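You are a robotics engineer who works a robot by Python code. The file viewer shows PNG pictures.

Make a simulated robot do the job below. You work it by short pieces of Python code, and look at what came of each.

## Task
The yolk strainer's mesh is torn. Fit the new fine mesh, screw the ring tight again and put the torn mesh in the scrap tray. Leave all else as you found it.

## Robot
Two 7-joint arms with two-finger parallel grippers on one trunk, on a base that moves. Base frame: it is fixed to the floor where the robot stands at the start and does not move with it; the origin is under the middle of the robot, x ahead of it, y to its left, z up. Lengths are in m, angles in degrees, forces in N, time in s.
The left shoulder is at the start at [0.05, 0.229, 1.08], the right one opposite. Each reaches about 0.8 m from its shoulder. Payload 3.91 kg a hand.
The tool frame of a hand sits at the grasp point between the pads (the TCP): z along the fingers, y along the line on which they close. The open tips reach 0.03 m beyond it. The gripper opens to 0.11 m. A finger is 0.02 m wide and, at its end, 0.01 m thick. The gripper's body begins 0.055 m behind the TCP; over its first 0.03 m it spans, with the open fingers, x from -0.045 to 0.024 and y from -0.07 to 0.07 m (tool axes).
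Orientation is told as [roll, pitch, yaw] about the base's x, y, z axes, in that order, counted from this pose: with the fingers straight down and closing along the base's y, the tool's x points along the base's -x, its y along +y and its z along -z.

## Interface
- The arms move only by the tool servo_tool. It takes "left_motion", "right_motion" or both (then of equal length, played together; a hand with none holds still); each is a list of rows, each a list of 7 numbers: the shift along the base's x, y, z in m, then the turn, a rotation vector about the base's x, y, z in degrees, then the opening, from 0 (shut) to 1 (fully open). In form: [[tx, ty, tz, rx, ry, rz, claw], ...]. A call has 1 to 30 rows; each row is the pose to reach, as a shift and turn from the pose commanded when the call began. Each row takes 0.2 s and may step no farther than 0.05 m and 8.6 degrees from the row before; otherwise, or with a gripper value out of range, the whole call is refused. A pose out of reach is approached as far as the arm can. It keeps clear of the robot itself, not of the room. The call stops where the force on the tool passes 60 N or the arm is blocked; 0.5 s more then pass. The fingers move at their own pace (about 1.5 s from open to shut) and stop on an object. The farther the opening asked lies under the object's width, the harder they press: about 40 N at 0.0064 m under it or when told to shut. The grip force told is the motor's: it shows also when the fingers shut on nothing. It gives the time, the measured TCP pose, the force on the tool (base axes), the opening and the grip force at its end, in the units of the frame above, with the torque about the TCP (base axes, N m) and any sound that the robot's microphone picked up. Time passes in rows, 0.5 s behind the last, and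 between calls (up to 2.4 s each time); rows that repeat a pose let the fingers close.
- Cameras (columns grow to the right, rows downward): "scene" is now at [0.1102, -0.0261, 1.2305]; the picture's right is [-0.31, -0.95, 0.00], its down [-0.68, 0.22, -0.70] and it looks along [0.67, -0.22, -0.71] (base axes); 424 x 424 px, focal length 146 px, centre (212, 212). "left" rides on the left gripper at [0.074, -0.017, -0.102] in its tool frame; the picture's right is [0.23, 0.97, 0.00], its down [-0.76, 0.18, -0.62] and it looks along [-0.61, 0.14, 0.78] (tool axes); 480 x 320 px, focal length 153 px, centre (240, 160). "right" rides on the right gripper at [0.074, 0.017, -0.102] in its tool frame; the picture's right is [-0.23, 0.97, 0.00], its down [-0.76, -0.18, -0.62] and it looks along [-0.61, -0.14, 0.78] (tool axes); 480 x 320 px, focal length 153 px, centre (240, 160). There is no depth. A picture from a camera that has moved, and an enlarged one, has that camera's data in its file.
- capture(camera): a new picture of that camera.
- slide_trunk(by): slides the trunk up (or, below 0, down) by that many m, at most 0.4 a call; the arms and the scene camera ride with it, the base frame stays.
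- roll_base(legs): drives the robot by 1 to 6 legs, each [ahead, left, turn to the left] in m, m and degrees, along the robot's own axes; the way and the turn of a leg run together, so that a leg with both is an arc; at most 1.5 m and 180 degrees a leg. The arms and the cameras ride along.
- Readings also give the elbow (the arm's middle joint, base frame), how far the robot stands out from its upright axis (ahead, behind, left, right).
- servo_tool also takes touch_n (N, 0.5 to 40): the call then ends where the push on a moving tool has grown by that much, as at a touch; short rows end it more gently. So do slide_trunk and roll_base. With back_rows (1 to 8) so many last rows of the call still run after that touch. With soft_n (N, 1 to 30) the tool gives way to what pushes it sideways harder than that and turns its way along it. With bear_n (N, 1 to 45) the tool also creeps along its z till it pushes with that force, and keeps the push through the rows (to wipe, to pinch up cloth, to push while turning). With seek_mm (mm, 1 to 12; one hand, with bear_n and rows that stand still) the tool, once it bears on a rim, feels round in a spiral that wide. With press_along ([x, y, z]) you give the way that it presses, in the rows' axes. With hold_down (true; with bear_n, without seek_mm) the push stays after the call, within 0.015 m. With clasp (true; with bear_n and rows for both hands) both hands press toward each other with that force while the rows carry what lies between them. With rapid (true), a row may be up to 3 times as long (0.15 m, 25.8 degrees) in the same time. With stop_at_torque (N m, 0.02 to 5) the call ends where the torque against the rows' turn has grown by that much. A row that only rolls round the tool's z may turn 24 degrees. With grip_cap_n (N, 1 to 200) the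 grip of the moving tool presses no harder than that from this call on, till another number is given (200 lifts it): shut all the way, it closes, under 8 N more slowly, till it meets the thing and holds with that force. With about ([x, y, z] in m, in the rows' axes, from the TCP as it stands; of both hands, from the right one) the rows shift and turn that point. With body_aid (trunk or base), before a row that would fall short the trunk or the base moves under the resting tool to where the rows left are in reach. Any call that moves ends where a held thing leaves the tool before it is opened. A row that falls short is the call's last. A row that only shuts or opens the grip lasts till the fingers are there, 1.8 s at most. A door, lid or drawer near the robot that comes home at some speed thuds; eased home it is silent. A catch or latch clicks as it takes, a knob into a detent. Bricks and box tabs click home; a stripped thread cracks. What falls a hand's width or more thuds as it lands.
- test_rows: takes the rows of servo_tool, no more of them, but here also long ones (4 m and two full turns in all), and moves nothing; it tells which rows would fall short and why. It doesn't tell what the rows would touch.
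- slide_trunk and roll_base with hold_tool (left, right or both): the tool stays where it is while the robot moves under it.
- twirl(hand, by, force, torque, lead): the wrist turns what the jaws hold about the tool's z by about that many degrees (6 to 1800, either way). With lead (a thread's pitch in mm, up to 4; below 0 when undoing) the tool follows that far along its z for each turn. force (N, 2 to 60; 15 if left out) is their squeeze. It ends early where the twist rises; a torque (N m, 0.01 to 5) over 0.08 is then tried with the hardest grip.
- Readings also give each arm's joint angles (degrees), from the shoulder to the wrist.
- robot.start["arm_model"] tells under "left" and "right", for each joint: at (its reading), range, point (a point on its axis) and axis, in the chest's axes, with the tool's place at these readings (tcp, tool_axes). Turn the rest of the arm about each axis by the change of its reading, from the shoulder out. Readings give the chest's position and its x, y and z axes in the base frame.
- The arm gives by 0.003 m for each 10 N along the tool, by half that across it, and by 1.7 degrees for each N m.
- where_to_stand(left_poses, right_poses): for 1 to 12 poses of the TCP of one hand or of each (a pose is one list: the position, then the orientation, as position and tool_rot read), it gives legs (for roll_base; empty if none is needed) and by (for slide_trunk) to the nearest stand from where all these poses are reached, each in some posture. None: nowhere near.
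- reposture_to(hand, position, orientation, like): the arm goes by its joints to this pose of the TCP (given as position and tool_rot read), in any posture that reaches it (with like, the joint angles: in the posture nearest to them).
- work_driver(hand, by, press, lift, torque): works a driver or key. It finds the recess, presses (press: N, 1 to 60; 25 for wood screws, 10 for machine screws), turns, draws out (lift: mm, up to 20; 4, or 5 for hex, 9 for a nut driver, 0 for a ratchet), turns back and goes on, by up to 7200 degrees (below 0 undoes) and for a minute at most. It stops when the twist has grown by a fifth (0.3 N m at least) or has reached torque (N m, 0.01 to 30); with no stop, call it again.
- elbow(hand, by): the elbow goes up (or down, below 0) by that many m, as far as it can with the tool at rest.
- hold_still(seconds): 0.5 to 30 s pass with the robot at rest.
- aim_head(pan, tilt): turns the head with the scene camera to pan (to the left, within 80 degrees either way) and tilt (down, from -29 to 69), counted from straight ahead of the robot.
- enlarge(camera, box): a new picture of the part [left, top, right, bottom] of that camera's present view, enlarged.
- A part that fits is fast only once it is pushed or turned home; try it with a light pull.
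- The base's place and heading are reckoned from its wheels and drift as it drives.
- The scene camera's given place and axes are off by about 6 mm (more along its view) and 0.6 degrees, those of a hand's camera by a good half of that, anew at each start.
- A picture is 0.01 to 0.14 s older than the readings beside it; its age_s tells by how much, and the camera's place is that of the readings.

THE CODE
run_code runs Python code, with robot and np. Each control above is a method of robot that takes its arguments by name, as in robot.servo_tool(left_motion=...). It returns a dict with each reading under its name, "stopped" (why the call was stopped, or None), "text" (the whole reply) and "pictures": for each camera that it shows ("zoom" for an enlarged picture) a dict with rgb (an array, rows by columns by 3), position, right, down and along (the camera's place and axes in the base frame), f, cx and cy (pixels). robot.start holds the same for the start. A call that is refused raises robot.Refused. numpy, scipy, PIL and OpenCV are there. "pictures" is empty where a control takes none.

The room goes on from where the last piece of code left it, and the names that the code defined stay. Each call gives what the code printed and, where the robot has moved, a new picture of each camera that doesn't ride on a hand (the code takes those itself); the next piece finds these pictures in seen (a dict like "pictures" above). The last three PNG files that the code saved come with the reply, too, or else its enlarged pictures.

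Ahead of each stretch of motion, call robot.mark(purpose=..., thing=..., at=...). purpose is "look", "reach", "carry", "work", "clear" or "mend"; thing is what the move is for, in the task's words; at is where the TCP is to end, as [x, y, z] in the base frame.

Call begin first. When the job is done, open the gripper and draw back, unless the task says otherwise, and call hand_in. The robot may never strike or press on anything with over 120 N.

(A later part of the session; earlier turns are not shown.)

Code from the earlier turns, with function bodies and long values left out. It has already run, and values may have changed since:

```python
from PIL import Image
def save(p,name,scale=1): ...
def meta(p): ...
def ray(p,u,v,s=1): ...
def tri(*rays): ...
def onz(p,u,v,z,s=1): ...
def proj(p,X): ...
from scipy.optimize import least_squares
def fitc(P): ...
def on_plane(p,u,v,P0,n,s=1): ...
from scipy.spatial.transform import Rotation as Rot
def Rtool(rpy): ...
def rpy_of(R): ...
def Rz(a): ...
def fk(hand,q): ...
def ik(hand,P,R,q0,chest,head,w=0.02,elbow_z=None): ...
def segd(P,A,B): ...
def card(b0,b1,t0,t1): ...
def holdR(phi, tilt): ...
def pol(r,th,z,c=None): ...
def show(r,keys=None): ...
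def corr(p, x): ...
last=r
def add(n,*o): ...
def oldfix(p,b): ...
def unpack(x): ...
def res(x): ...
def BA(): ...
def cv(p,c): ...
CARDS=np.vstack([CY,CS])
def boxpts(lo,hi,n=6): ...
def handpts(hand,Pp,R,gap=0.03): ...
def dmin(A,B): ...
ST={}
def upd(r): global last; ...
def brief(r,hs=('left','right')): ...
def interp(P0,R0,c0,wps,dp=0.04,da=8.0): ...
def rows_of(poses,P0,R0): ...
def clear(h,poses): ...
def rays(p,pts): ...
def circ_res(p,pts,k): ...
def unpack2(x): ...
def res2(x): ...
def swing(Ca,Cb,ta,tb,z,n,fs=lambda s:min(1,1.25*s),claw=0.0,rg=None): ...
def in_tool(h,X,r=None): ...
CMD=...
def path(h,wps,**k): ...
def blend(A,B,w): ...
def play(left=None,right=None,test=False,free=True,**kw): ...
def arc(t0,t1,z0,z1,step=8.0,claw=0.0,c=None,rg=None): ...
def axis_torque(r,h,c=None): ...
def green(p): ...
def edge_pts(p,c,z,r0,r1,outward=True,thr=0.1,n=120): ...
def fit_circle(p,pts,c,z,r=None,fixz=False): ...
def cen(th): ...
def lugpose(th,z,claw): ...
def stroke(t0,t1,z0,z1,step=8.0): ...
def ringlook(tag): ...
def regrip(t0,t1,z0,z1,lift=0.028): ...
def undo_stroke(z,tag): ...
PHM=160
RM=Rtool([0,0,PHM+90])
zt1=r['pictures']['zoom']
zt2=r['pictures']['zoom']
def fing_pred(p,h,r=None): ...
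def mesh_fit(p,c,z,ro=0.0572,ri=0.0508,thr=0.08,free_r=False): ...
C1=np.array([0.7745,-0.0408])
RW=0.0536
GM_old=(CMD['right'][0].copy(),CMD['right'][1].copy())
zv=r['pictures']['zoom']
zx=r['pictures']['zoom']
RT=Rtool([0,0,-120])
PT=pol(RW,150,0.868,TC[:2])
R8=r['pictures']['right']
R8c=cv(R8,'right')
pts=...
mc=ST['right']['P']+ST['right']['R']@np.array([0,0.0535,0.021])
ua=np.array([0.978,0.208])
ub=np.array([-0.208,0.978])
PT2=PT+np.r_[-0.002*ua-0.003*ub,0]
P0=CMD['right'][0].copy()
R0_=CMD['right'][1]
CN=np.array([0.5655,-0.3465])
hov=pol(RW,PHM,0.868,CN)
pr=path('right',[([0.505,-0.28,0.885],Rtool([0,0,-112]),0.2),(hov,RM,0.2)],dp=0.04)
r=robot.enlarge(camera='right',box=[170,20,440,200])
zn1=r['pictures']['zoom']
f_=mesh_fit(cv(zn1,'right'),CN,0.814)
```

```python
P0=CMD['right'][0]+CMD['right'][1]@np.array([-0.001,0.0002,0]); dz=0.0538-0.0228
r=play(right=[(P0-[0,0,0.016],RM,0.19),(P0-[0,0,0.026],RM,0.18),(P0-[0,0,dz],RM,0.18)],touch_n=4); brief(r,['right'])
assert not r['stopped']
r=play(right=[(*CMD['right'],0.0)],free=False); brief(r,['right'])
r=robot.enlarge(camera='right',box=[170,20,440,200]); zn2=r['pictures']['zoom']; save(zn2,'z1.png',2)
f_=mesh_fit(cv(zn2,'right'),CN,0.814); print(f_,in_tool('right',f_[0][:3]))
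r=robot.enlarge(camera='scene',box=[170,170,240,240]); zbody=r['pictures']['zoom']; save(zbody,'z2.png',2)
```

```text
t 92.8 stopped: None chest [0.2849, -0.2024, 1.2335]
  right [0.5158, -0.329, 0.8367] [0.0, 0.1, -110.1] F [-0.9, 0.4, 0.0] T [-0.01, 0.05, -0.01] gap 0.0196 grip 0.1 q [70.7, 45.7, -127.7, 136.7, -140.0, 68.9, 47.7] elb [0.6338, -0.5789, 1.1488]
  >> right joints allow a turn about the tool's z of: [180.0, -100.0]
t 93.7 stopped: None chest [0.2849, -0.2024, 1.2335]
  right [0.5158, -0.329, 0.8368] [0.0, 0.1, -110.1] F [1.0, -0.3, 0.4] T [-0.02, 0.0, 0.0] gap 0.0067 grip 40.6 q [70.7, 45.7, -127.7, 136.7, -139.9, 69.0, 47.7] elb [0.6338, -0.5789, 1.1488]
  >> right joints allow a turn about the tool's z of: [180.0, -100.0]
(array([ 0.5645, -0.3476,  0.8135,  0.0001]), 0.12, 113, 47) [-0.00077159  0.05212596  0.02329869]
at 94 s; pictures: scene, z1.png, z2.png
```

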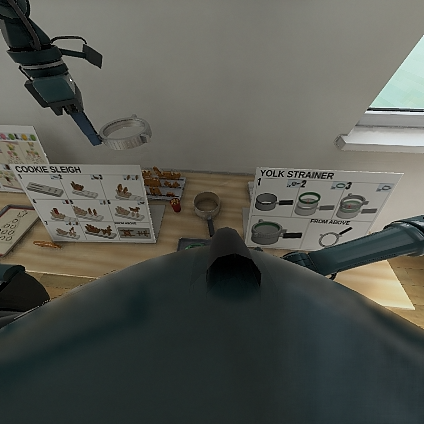

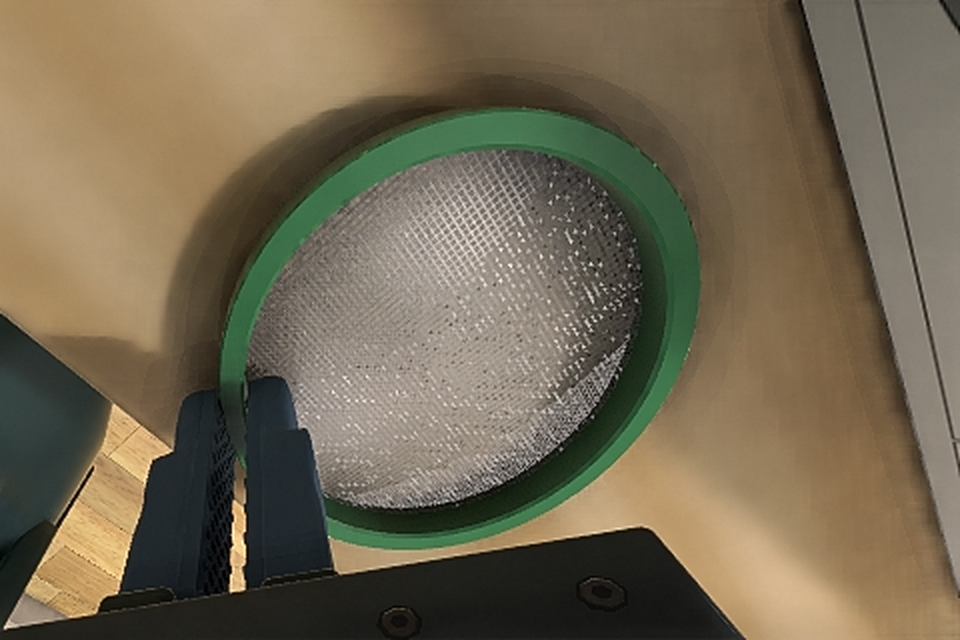

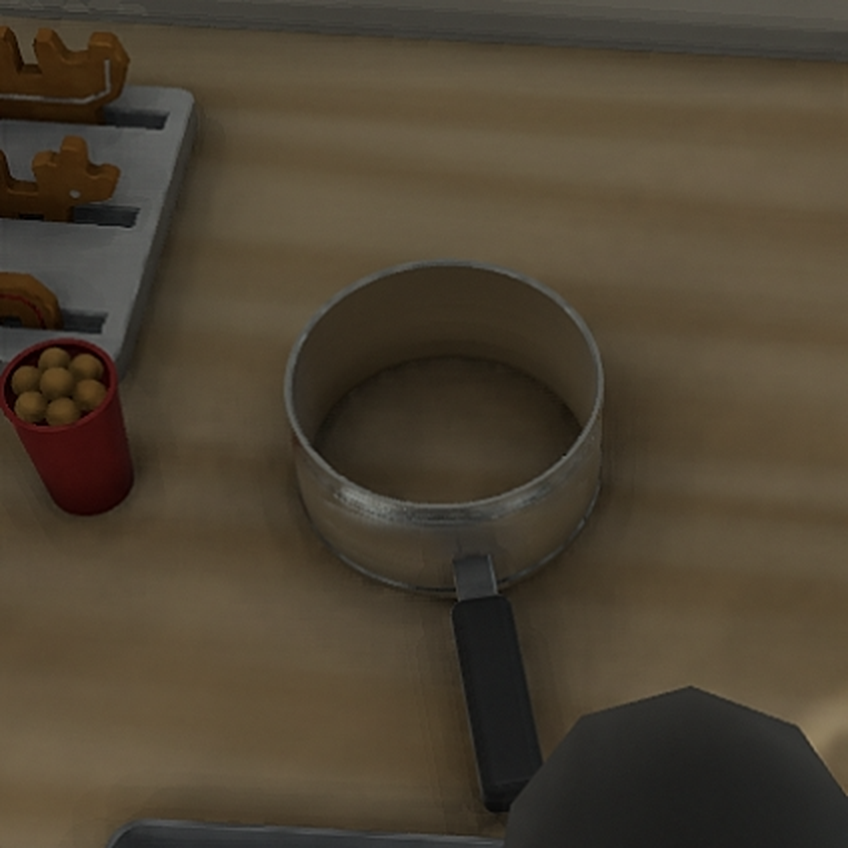

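```python
P0=CMD['right'][0].copy(); hov=np.r_[GM_old[0][:2],0.903]; print(GM_old[0])
pr=path('right',[(P0+[0,0,0.03],RM,0),([0.515,-0.27,0.91],RM,0),([0.55,-0.14,0.93],RM,0),([0.63,-0.055,0.93],RM,0),(hov+[-0.012,-0.002,0.018],RM,0),(hov,RM,0)],dp=0.04)
meshp=np.array([[0.057*np.cos(a),0.0535+0.057*np.sin(a),zz] for a in np.linspace(0,6.28,36) for zz in (0.023,0.037)])
print(len(pr),clear('right',pr),min(dmin(meshp@a[1].T+a[0],CARDS) for a in pr),play(right=pr,test=True))
robot.mark(purpose='carry',thing='new fine mesh',at=[float(v) for v in np.r_[hov[:2],0.888]])
r=play(right=pr); brief(r,['right'])
r=robot.enlarge(camera='right',box=[170,20,440,200]); zn3=r['pictures']['zoom']; save(zn3,'z1.png',2)
f_=mesh_fit(cv(zn3,'right'),C1,0.88); print(f_,in_tool('right',f_[0][:3]))
r=robot.enlarge(camera='scene',box=[185,183,230,228]); zn4=r['pictures']['zoom']; save(zn4,'z2.png',2)
```

```text
[ 0.72432436 -0.02262579  0.887575  ]
14 0.085 0.027 every row is in reach
t 96.8 stopped: None chest [0.2859, -0.2026, 1.2293]
  right [0.7233, -0.0229, 0.9024] [-0.1, 0.1, -110.0] F [-0.2, 0.2, -0.2] T [-0.03, 0.04, 0.0] gap 0.006 grip 40.2 q [77.2, -4.6, -98.5, 63.7, -98.2, 77.7, 12.0] elb [0.6642, -0.3104, 1.155]
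  >> right joints allow a turn about the tool's z of: [160.0, -180.0]
(array([ 0.7729, -0.0423,  0.8748,  0.0002]), 0.11, 109, 47) [-0.00131401  0.05329203  0.02750478]
at 97 s; pictures: scene, z1.png, z2.png
```

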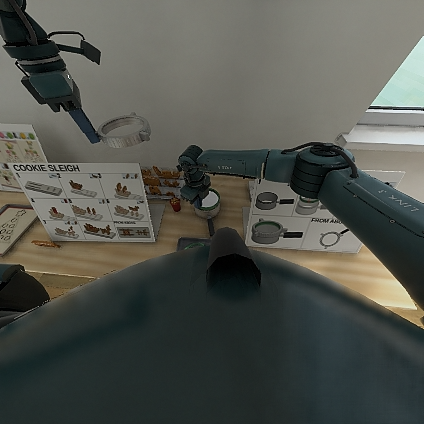

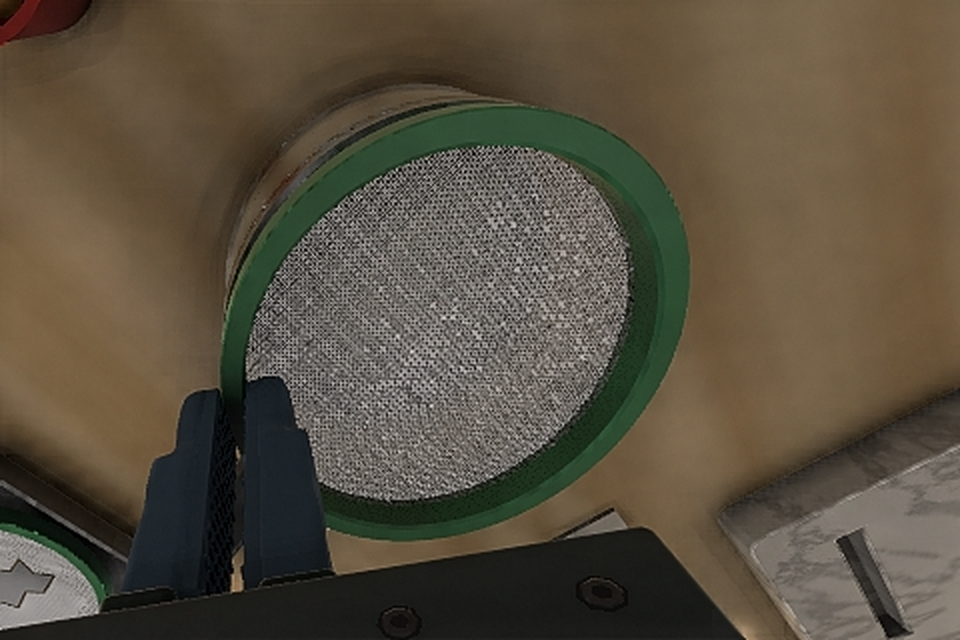

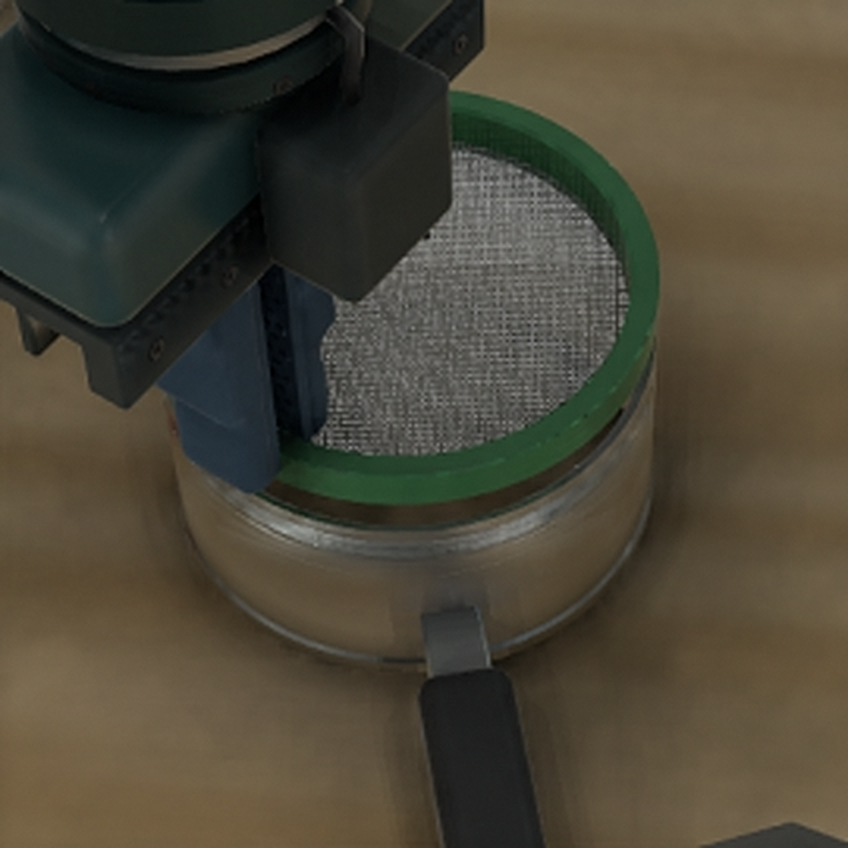

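```python
def rot_cam(p,Rm,c):
    q=dict(p); q['position']=Rm.T@(np.array(p['position'])-c)
    for k in ('right','down','along'): q[k]=Rm.T@np.array(p[k])
    return q
def mesh_fit_tilt(ps,c,z,ro=0.0572,ri=0.0508,thr=0.08):
    data=[]; c=np.array(c[:2])
    for p in ps:
        O=np.array(p['position'])[:2]
        def side(pts,sign):
            if not len(pts): return pts
            X=np.array([onz(p,u,v,z,2)[:2] for u,v in pts]); n=(X-c)/np.linalg.norm(X-c,axis=1)[:,None]
            return pts[sign*((O-X)*n).sum(1)>0.01]
        data.append((p,side(edge_pts(p,c,z,0.046,0.07,True,thr,180),-1),side(edge_pts(p,c,z,0.038,0.062,False,thr,180),1)))
    def f(k):
        Rm=Rot.from_rotvec([k[3],k[4],0]).as_matrix(); o=[]
        for p,po,pi_ in data:
            q=rot_cam(p,Rm,k[:3])
            if len(po): o+=list(circ_res(q,po,np.array([0,0,0,ro]))*p['f'])
            if len(pi_): o+=list(circ_res(q,pi_,np.array([0,0,0,ri+0.0002]))*p['f'])
        return np.array(o)
    s=least_squares(f,[*c,z,0,0],loss='cauchy',x_scale=[.001]*3+[.02]*2)
    return np.round(s.x[:3],4),np.round(np.degrees(s.x[3:]),1),round(float(np.median(np.abs(s.fun))),2)
for nm,p,c,z in (('old seated',zt1,C1,0.865),('old gripped',zv,C1,0.865),('old lifted',zx,C1,0.897),('new on table',zn2,CN,0.814),('new now',zn3,C1,0.875)):
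    print(nm,*mesh_fit_tilt([cv(p,'right')],c,z))
print('scene now',*mesh_fit_tilt([cv(zn4,'scene')],C1,0.875,thr=0.05))
print('scene old seated',*mesh_fit_tilt([cv(zt2,'scene')],C1,0.865,thr=0.05))
zbc=cv(zbody,'scene')
rim=[(290,390),(303,335),(355,285),(443,263),(525,281),(582,330),(601,390),(580,448),(520,490),(440,505),(365,490),(308,445)]
print('body rim',fitc([onz(zbc,u,v,0.856,2) for u,v in rim])[0])
```

```text
old seated [ 0.7745 -0.0416  0.8649] [-0.1 -0.1] 0.08
old gripped [ 0.7734 -0.0429  0.8661] [-0.  -0.3] 0.08
old lifted [ 0.7739 -0.0423  0.8971] [-0.2 -0.3] 0.11
new on table [ 0.5645 -0.3478  0.8133] [-0.1 -0.2] 0.08
new now [ 0.7729 -0.0423  0.8747] [0.  0.2] 0.08
scene now [ 0.7622 -0.0452  0.8912] [1.2 2.1] 0.3
scene old seated [ 0.7747 -0.042   0.8657] [ 0.1 -0.3] 0.09
body rim [ 0.7742 -0.0427  0.056 ]
at 97 s; pictures: none, as the robot has not moved
```

```python
from PIL import ImageDraw
def overlay(p,circs,name,s=2):
    im=Image.fromarray(np.asarray(p['rgb']).astype(np.uint8)); im=im.resize((im.width*s,im.height*s),Image.LANCZOS); d=ImageDraw.Draw(im)
    for (c,r_,col) in circs:
        a=np.linspace(0,2*np.pi,90); uv=s*proj(p,np.c_[c[0]+r_*np.cos(a),c[1]+r_*np.sin(a),np.full(90,c[2])])
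        for u,v in uv: d.ellipse([u-1,v-1,u+1,v+1],fill=col)
    im.save(name)
z4c=cv(zn4,'scene')
mo_=[(470,91),(550,113),(620,172),(655,240),(659,290)]; mi_=[(626,310),(590,375),(520,428),(440,453),(370,456),(315,445)]; mb_=[(300,494),(380,504),(460,497),(540,468),(610,415)]
br_=[(250,497),(300,517),(380,527),(460,522),(540,494),(600,447),(630,410)]
f=lambda k: np.r_[circ_res(z4c,mo_,np.array([*k[:3],0.0572])),circ_res(z4c,mi_,np.array([*k[:3],0.0510])),circ_res(z4c,mb_,np.array([k[0],k[1],k[2]-0.009,0.0572]))]*z4c['f']
s=least_squares(lambda k:f(np.r_[k,0.8750]),[0.774,-0.042]); print('mesh (z .875)',np.round(s.x,4),np.round(s.fun,1))
s2=least_squares(lambda k:circ_res(z4c,br_,np.array([k[0],k[1],0.856,0.055]))*z4c['f'],[0.774,-0.042]); print('body',np.round(s2.x,4),np.round(s2.fun,1))
overlay(z4c,[((*s.x,0.875),0.0572,'red'),((*s.x,0.856),0.0572,'yellow'),((*s.x,0.856),0.055,'cyan')],'z1.png')
z3c_=cv(zn3,'right')
overlay(z3c_,[((0.7729,-0.0423,0.8748),0.0572,'red'),((0.7729,-0.0423,0.856),0.0572,'yellow'),((0.7729,-0.0423,0.802),0.058,'cyan')],'z2.png')
overlay(cv(zx,'right'),[((0.7739,-0.0423,0.8971),0.0572,'red'),((0.7739,-0.0423,0.856),0.0572,'yellow'),((0.7739,-0.0423,0.802),0.058,'cyan')],'z3.png')
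```

```text
mesh (z .875) [ 0.7751 -0.0423] [-0.6 -2.7 -0.8 -0.6 -0.6  0.2  0.5  0.2 -0.2 -0.8 -0.7 -3.  -0.5  0.3
  1.   0.8]
body [ 0.7723 -0.0422] [-2.4 -0.8  2.1  1.4  0.5 -0.1 -2.2]
at 97 s; pictures: z1.png, z2.png, z3.png
```

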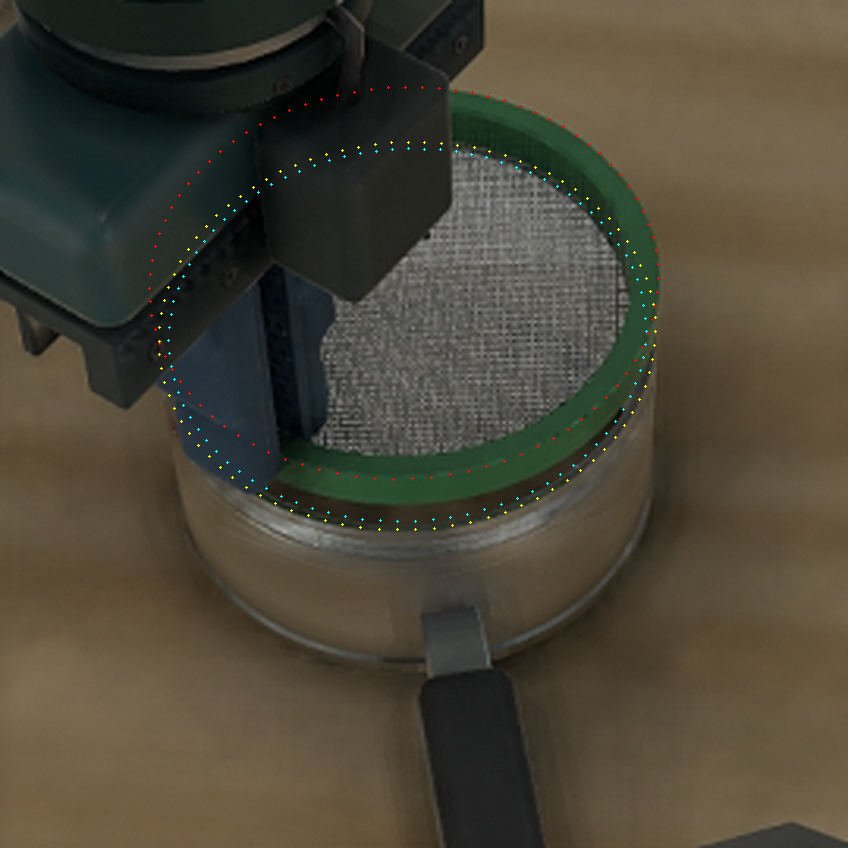

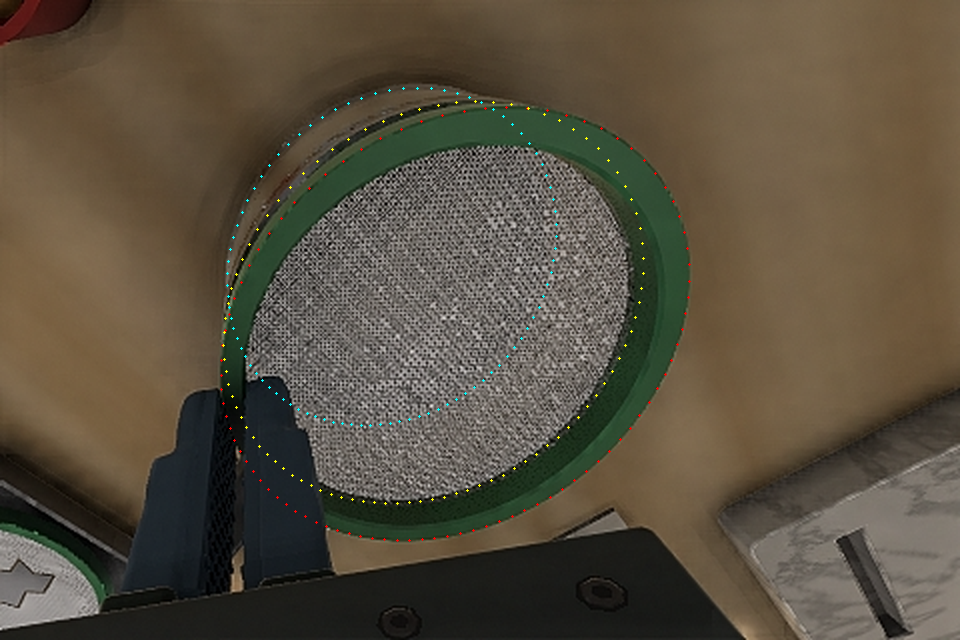

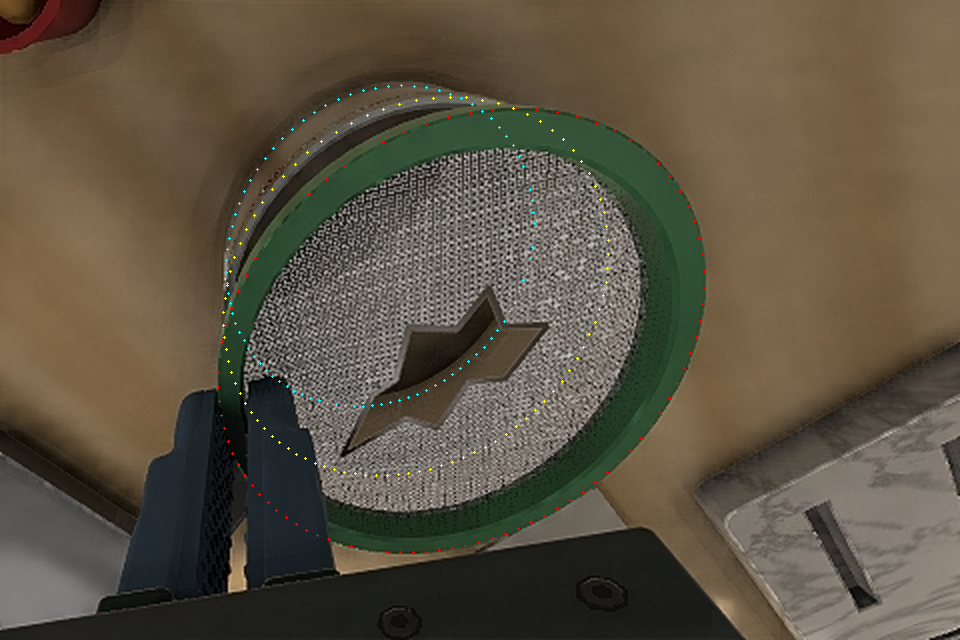

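```python
P0=CMD['right'][0]+np.array([0.0004,0.0005,0]); zb0=ST['right']['P'][2]
r=play(right=[(P0-[0,0,d],RM,0.0) for d in (0.002,0.004,0.006,0.008,0.010,0.0115,0.013)],touch_n=3,free=False); brief(r,['right']); print('went',zb0-ST['right']['P'][2])
r=robot.enlarge(camera='right',box=[170,20,440,200]); zn5=r['pictures']['zoom']; save(zn5,'z1.png',2)
f_=mesh_fit_tilt([cv(zn5,'right')],C1,0.866); print(f_,in_tool('right',f_[0]))
r=robot.enlarge(camera='scene',box=[185,183,230,228]); zn6=r['pictures']['zoom']; save(zn6,'z2.png',2)
```

```text
(resync right 0.0037 0.1 )
t 98.7 stopped: stopped in row 7 (right hand): the force on the tool changed by as much as was asked; the commanded pose now lies on the row's line, as far along as the tool got chest [0.2857, -0.2027, 1.2293]
  right [0.7241, -0.0213, 0.8934] [0.0, 0.1, -110.1] F [0.3, -0.1, 0.4] T [0.02, 0.0, -0.04] gap 0.006 grip 40.2 q [76.3, -5.2, -99.0, 62.2, -98.6, 76.9, 11.5] elb [0.6633, -0.3069, 1.1525]
  >> right joints allow a turn about the tool's z of: [160.0, -180.0]
  >> stopped in row 7 (right hand): the force on the tool changed by as much as was asked; the commanded pose now lies on the row's line, as far along as the tool got
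went 0.009000000000000008
(array([ 0.7739, -0.0419,  0.8678]), array([ 0.1, -1.5]), 0.09) [-0.00227577  0.05384628  0.02559607]
at 99 s; pictures: scene, z1.png, z2.png
```

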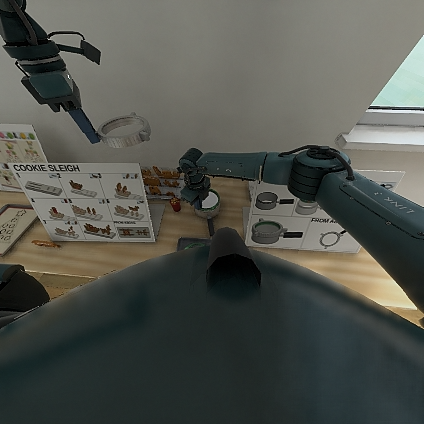

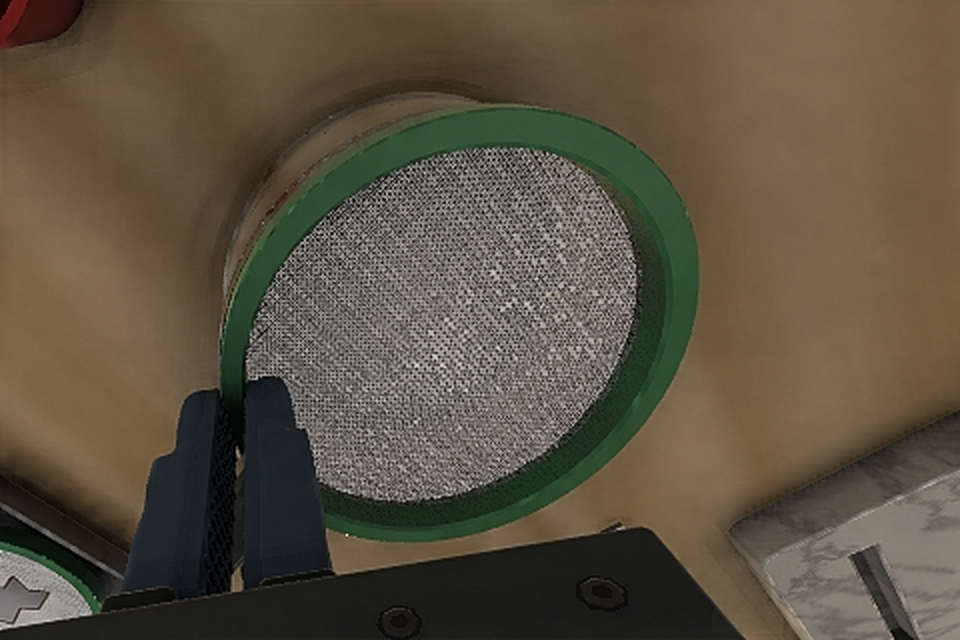

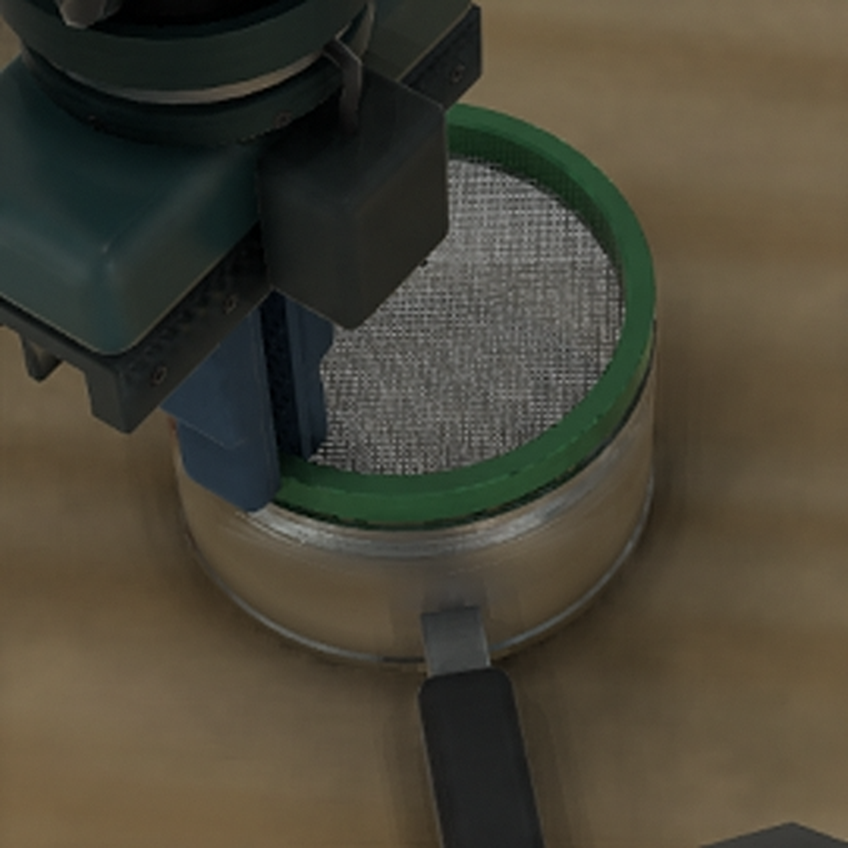

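```python
def crop(p,box,s):
    im=Image.fromarray(np.asarray(p['rgb']).astype(np.uint8)).crop(box); return im.resize((im.width*s,im.height*s),Image.BICUBIC)
ims=[]
for p in (zv,zn3,zn5):
    im=crop(p,(100,30,290,160),5); a=np.clip(np.asarray(im).astype(float)*1.6,0,255).astype(np.uint8); im=Image.fromarray(a); ims.append(im)
for i,im in enumerate(ims): im.save(f'z{i+1}.png')
```

```text
at 99 s; pictures: z1.png, z2.png, z3.png
```

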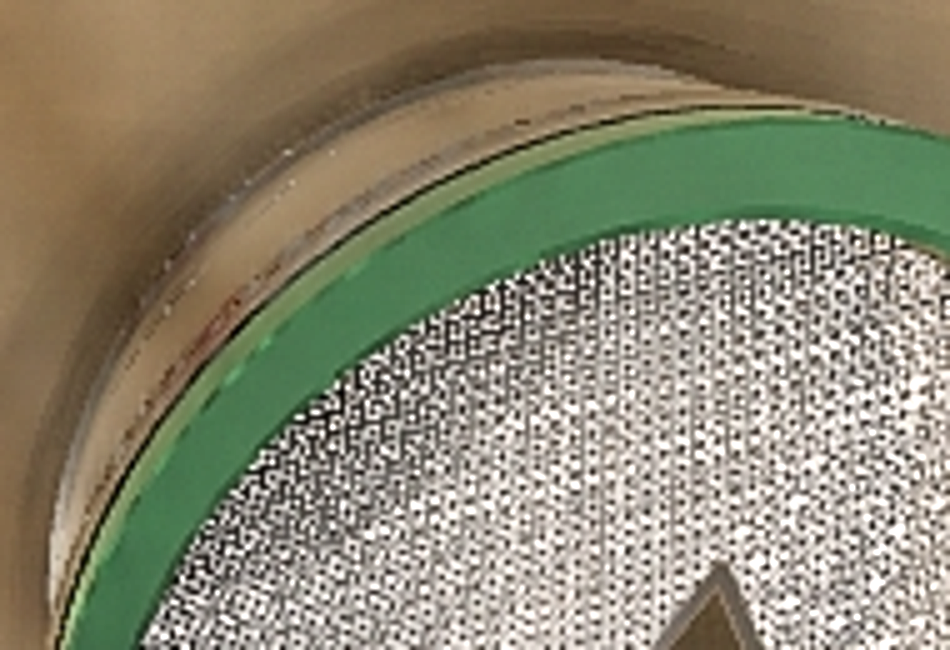

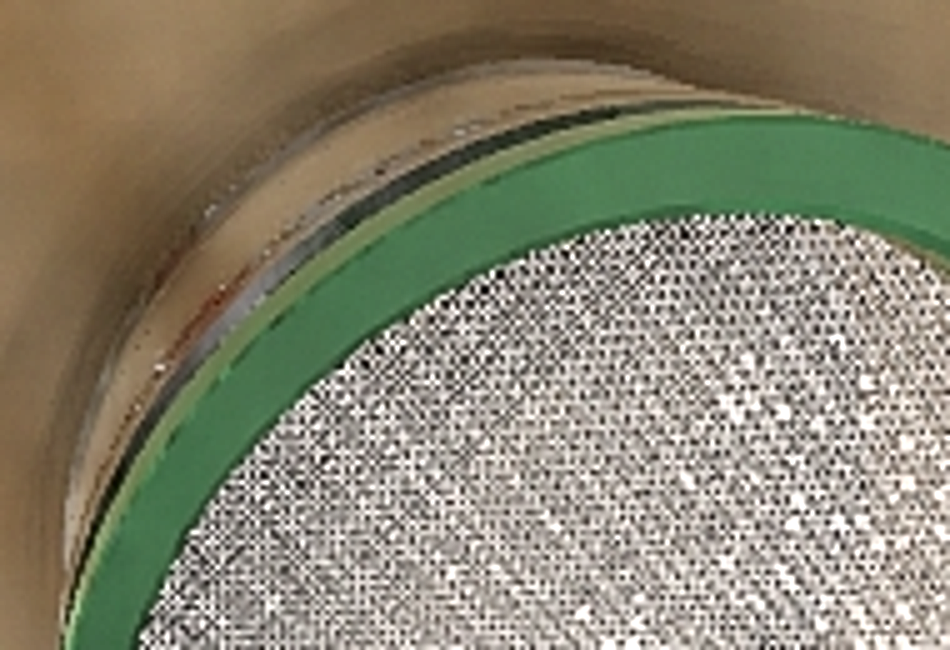

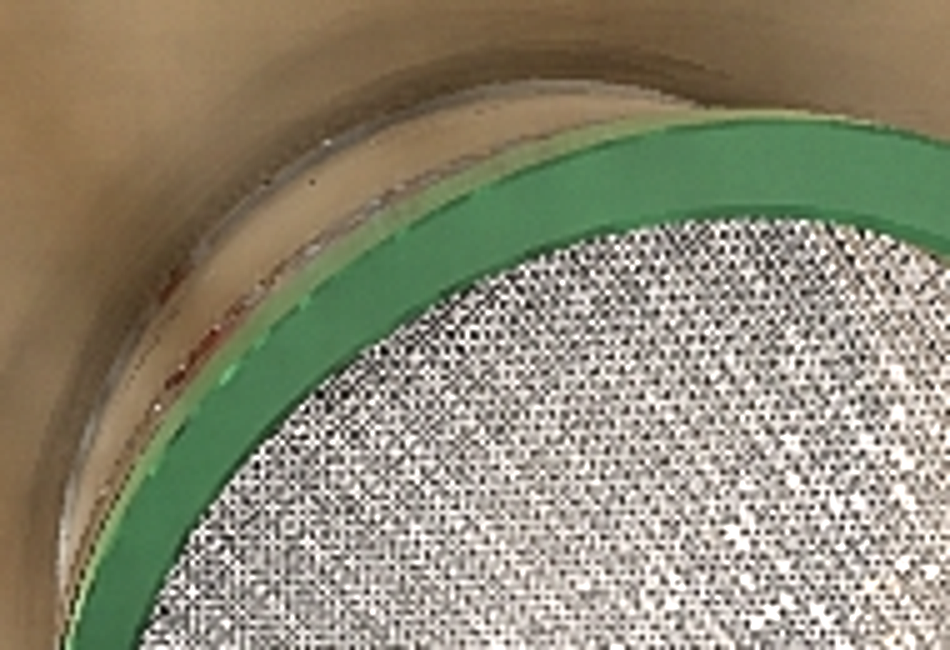

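```python
P0=CMD['right'][0].copy(); R0_=CMD['right'][1]; d=-0.0018*RM[:,0]
r=play(right=[(P0+d*0.5+[0,0,0.0003],R0_,0.0),(P0+d+[0,0,0.0003],R0_,0.0),(P0+d+[0,0,-0.001],R0_,0.0),(P0+d+[0,0,-0.002],R0_,0.0)],touch_n=6,free=False); brief(r,['right'])
r=robot.enlarge(camera='right',box=[170,20,440,200]); zn7=r['pictures']['zoom']; save(zn7,'z1.png',2)
f_=mesh_fit_tilt([cv(zn7,'right')],C1,0.866); print(f_,in_tool('right',f_[0]))
r=robot.enlarge(camera='scene',box=[185,183,230,228]); zn8=r['pictures']['zoom']; save(zn8,'z2.png',2)
Image.fromarray(np.clip(np.asarray(crop(zn7,(100,30,290,160),5)).astype(float)*1.6,0,255).astype(np.uint8)).save('z3.png')
```

```text
t 99.7 stopped: None chest [0.2855, -0.2026, 1.2294]
  right [0.724, -0.0234, 0.8921] [0.1, 0.1, -110.0] F [-0.8, -0.3, 2.8] T [-0.08, 0.07, 0.03] gap 0.006 grip 39.8 q [76.2, -5.0, -99.1, 62.5, -98.8, 76.8, 11.7] elb [0.6615, -0.3105, 1.1533]
  >> right joints allow a turn about the tool's z of: [160.0, -180.0]
(array([ 0.774 , -0.0423,  0.867 ]), array([-0.2, -1.7]), 0.11) [-0.00070299  0.05340492  0.02519206]
at 100 s; pictures: scene, z1.png, z2.png, z3.png
```

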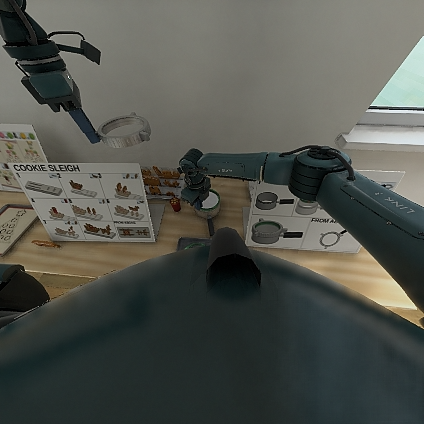

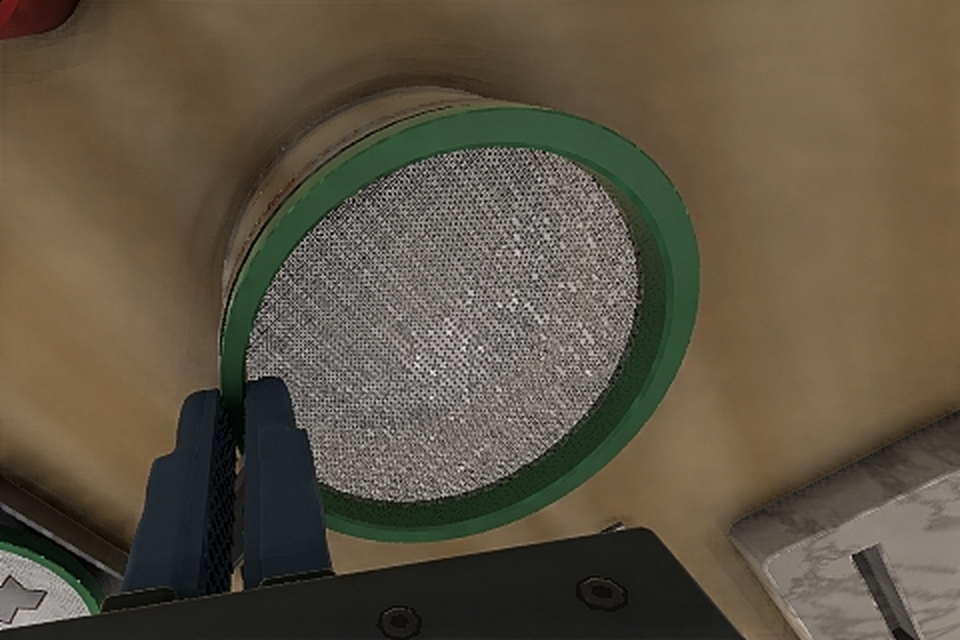

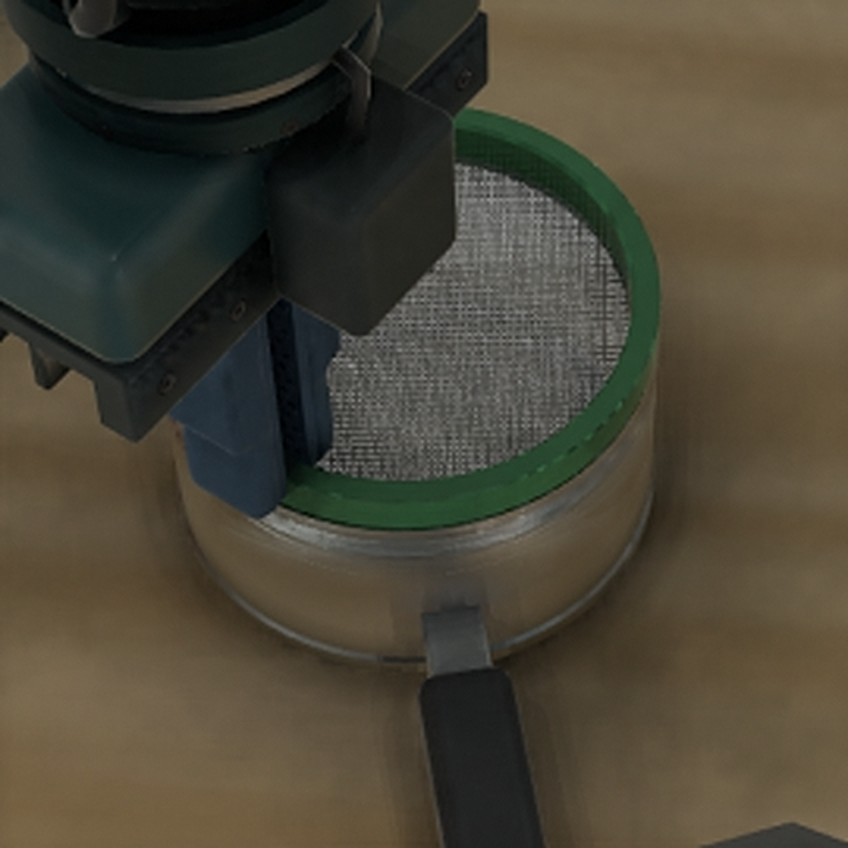

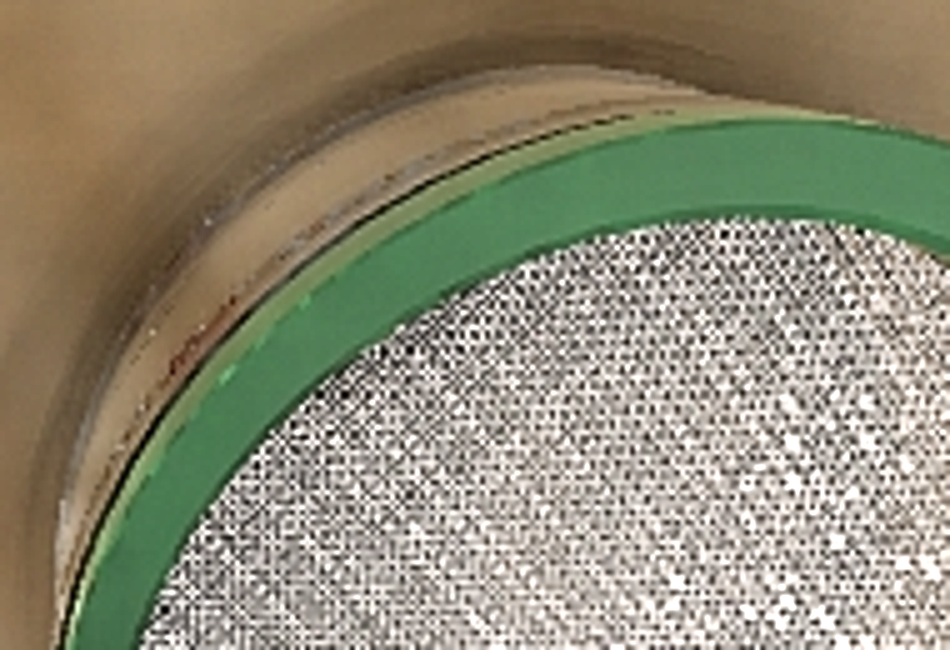

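```python
P0=CMD['right'][0].copy(); R0_=CMD['right'][1]
robot.mark(purpose='clear',thing='new fine mesh',at=[float(v) for v in P0+[0,0,0.028]])
r=play(right=[(P0,R0_,0.16),(P0+[0,0,0.012],R0_,0.18),(P0+[0,0,0.028],R0_,0.2)]); brief(r,['right'])
r=robot.enlarge(camera='right',box=[170,0,440,180]); zn9=r['pictures']['zoom']; save(zn9,'z1.png',2)
print(mesh_fit_tilt([cv(zn9,'right')],C1,0.866))
r=robot.enlarge(camera='scene',box=[170,170,240,240]); zn10=r['pictures']['zoom']; save(zn10,'z2.png',2)
print(mesh_fit_tilt([cv(zn10,'scene')],C1,0.866,thr=0.05))
```

```text
t 101.6 stopped: None chest [0.2858, -0.2026, 1.2293]
  right [0.7238, -0.0233, 0.9189] [0.1, 0.1, -110.1] F [-0.7, 0.3, 0.3] T [-0.02, -0.01, -0.01] gap 0.0222 grip 0.0 q [78.8, -4.1, -97.7, 65.3, -97.5, 79.1, 12.9] elb [0.6674, -0.3106, 1.1662]
  >> right joints allow a turn about the tool's z of: [160.0, -180.0]
(array([ 0.7794, -0.0428,  0.8677]), array([-1.3, -5.1]), 0.11)
(array([ 0.7779, -0.0442,  0.8697]), array([-1.2, -5.1]), 0.11)
at 102 s; pictures: scene, z1.png, z2.png
```

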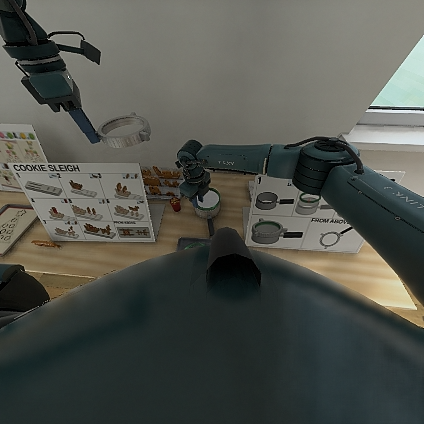

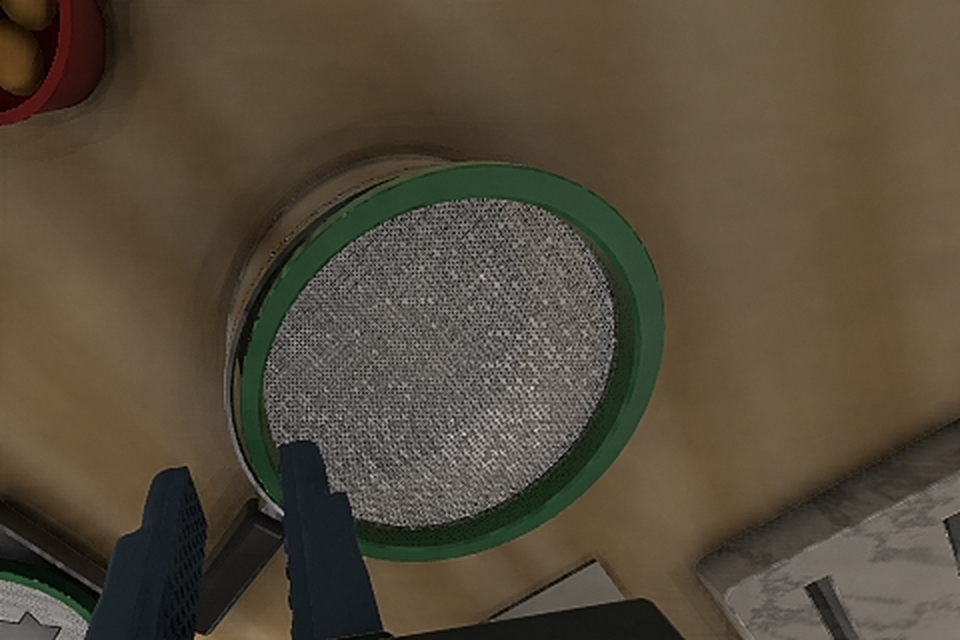

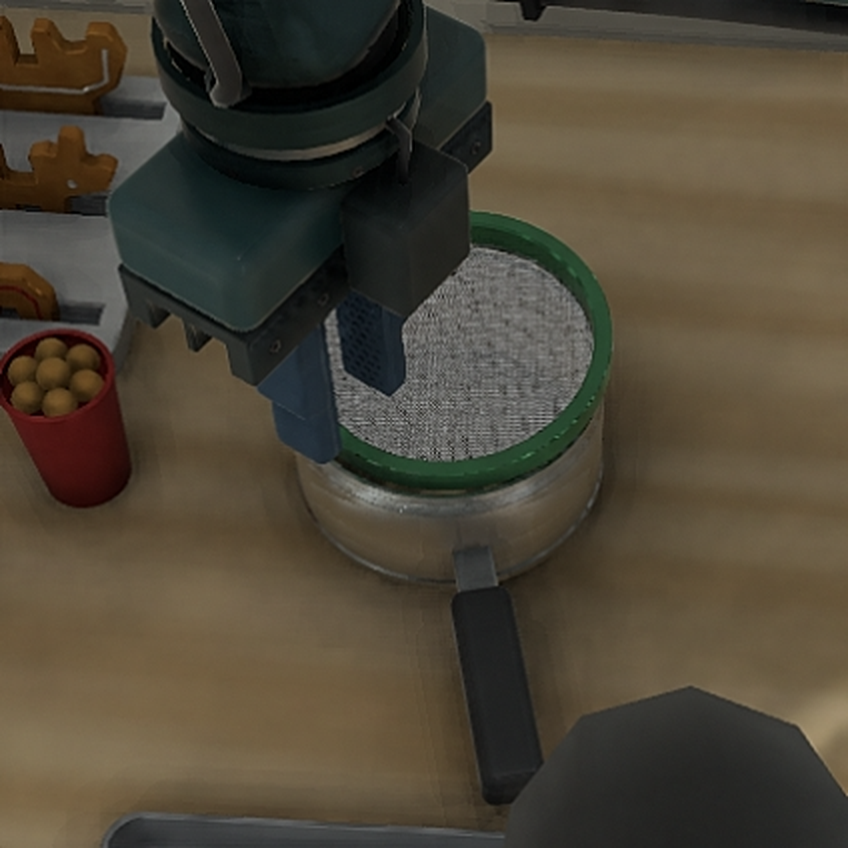

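```python
r=robot.enlarge(camera='right',box=[215,35,350,160]); zo1=r['pictures']['zoom']
Image.fromarray(np.clip(np.asarray(crop(zo1,(0,0,480,320),2)).astype(float)*1.5,0,255).astype(np.uint8)).save('z1.png')
r=robot.enlarge(camera='scene',box=[188,183,228,223]); zo2=r['pictures']['zoom']
Image.fromarray(np.clip(np.asarray(crop(zo2,(0,0,424,424),2)).astype(float)*1.5,0,255).astype(np.uint8)).save('z2.png')
chest=np.array(last['chest position'])
tiltR=Rot.from_rotvec(np.radians([-1.3,-5.1,0])).as_matrix(); cm=np.array([0.779,-0.0433,0.8683])
for ph in (105,115,160,215,225):
    Rg=tiltR@Rtool([0,0,ph+90]); Pg=cm-Rg@np.array([0,0.0535,0.0212])
    q,e_,er,pts=ik('right',Pg,Rg,np.array(last['right_joint angles']),chest,11.9)
    tip=Pg+Rg@np.array([0,-0.008,0.03])
    print(ph,np.round(Pg,4),'tip z',round(tip[2],4),np.round(q),round(e_,4),round(segd(CARDS,pts[3],pts[5]),3),play(right=path('right',[(Pg,Rg,0.2)]),test=True))
```

```text
105 [0.7634 0.0088 0.887 ] tip z 0.8568 [  75.  -16.  -98.   42. -102.   76.   58.] 0.0 0.115 every row is in reach
115 [0.7546 0.0056 0.8863] tip z 0.856 [  75.  -14.  -99.   47. -103.   76.   51.] 0.0 0.112 every row is in reach
160 [ 0.7271 -0.0246  0.8845] tip z 0.8539 [  77.   -6. -102.   64. -103.   76.   16.] 0.0 0.1 every row is in reach
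215 [ 0.7334 -0.0735  0.8862] tip z 0.8559 [  80.    3. -105.   76. -102.   73.  -37.] 0.0 0.081 every row is in reach
225 [ 0.7394 -0.0807  0.8869] tip z 0.8567 [  80.    4. -106.   76. -101.   73.  -48.] 0.0 0.076 every row is in reach
at 102 s; pictures: scene, z1.png, z2.png
```

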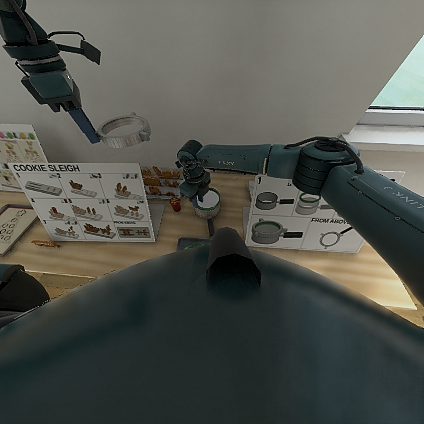

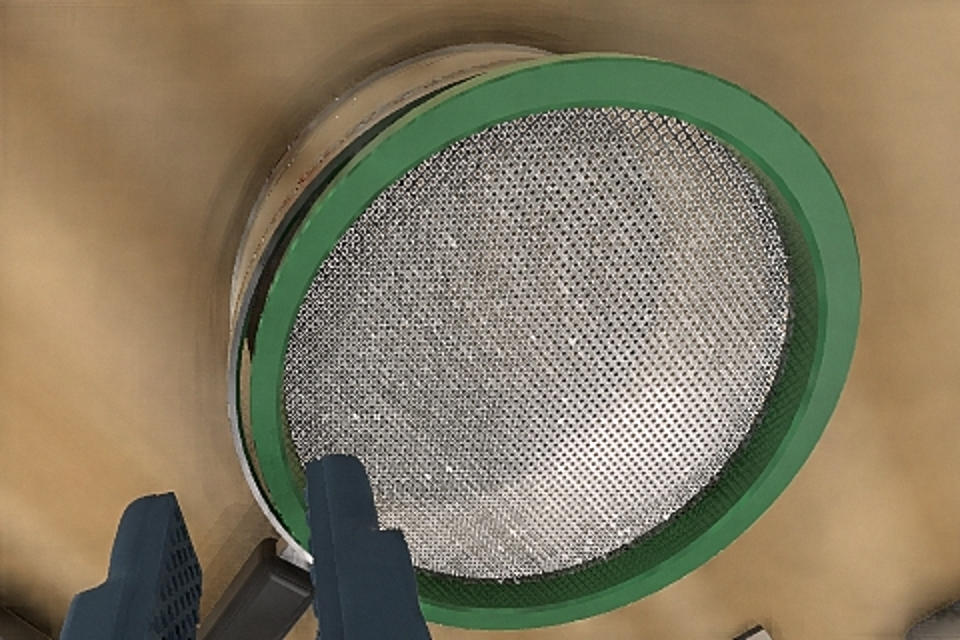

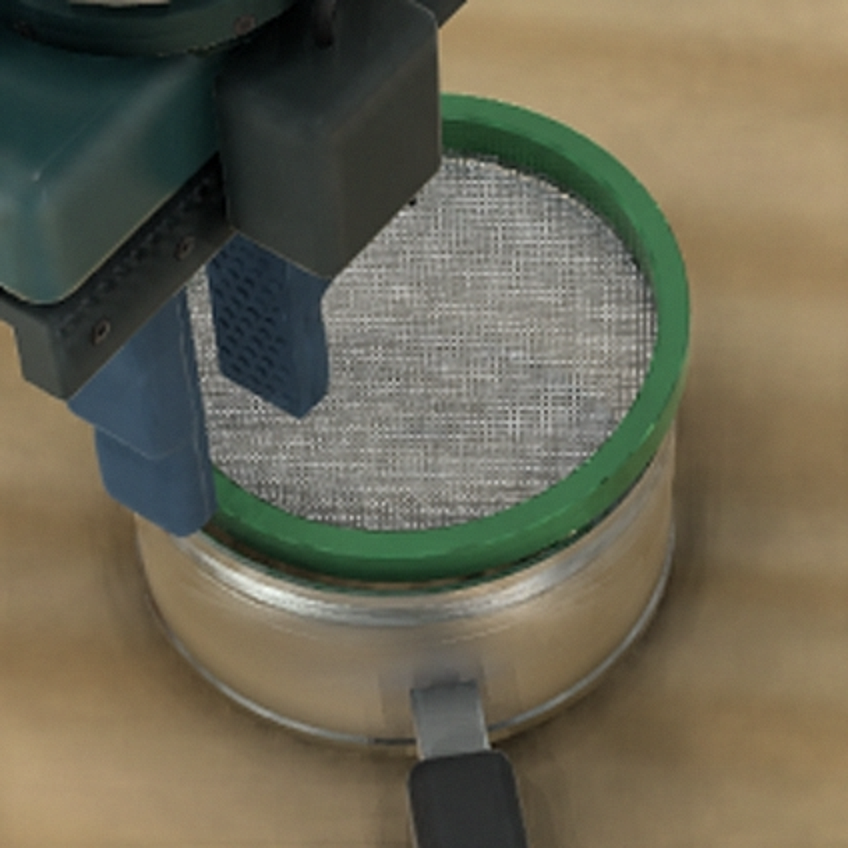

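```python
o1=cv(zo1,'right')
cm,tl,_=mesh_fit_tilt([o1],C1,0.868); print(cm,tl)
rim_out=[(228,400),(230,355),(232,440),(243,475),(262,510)]
rim_in=[(237,400),(240,440),(251,473),(272,510),(243,340),(258,285),(290,222),(340,160),(400,112),(460,80)]
bot=[(228,330),(233,275),(255,205),(300,135),(360,82),(430,50),(490,42),(540,49)]
def fb(k): return np.r_[circ_res(o1,rim_out,np.array([k[0],k[1],k[2],k[3]])),circ_res(o1,rim_in,np.array([k[0],k[1],k[2],k[4]])),circ_res(o1,bot,np.array([k[0],k[1],k[2]-0.0545,k[5]]))]*o1['f']
s=least_squares(lambda k:np.r_[fb(k),(k[3]-0.0572)/0.0005,(k[2]-0.856)/0.001,(k[5]-0.058)/0.001],[0.774,-0.042,0.856,0.0572,0.055,0.058],x_scale=0.001); print(np.round(s.x,4),np.round(s.fun,1))
overlay(o1,[((*s.x[:3],),s.x[3],'yellow'),((*s.x[:3],),s.x[4],'cyan'),((*s.x[:2],s.x[2]-0.0545),s.x[5],'red')],'z1.png')
```

```text
[ 0.7794 -0.0427  0.8685] [-1.1 -4.4]
[ 0.7757 -0.0409  0.8565  0.0576  0.0558  0.0583] [ 0.1  0.5 -0.6 -0.6 -0.2  0.5 -0.7 -0.3  0.4  1.5  1.1  0.7 -0.2 -0.9
 -2.1 -2.  -0.4  0.3  0.6  0.4  0.3  0.3  0.4  0.8  0.5  0.3]
at 102 s; pictures: z1.png
```

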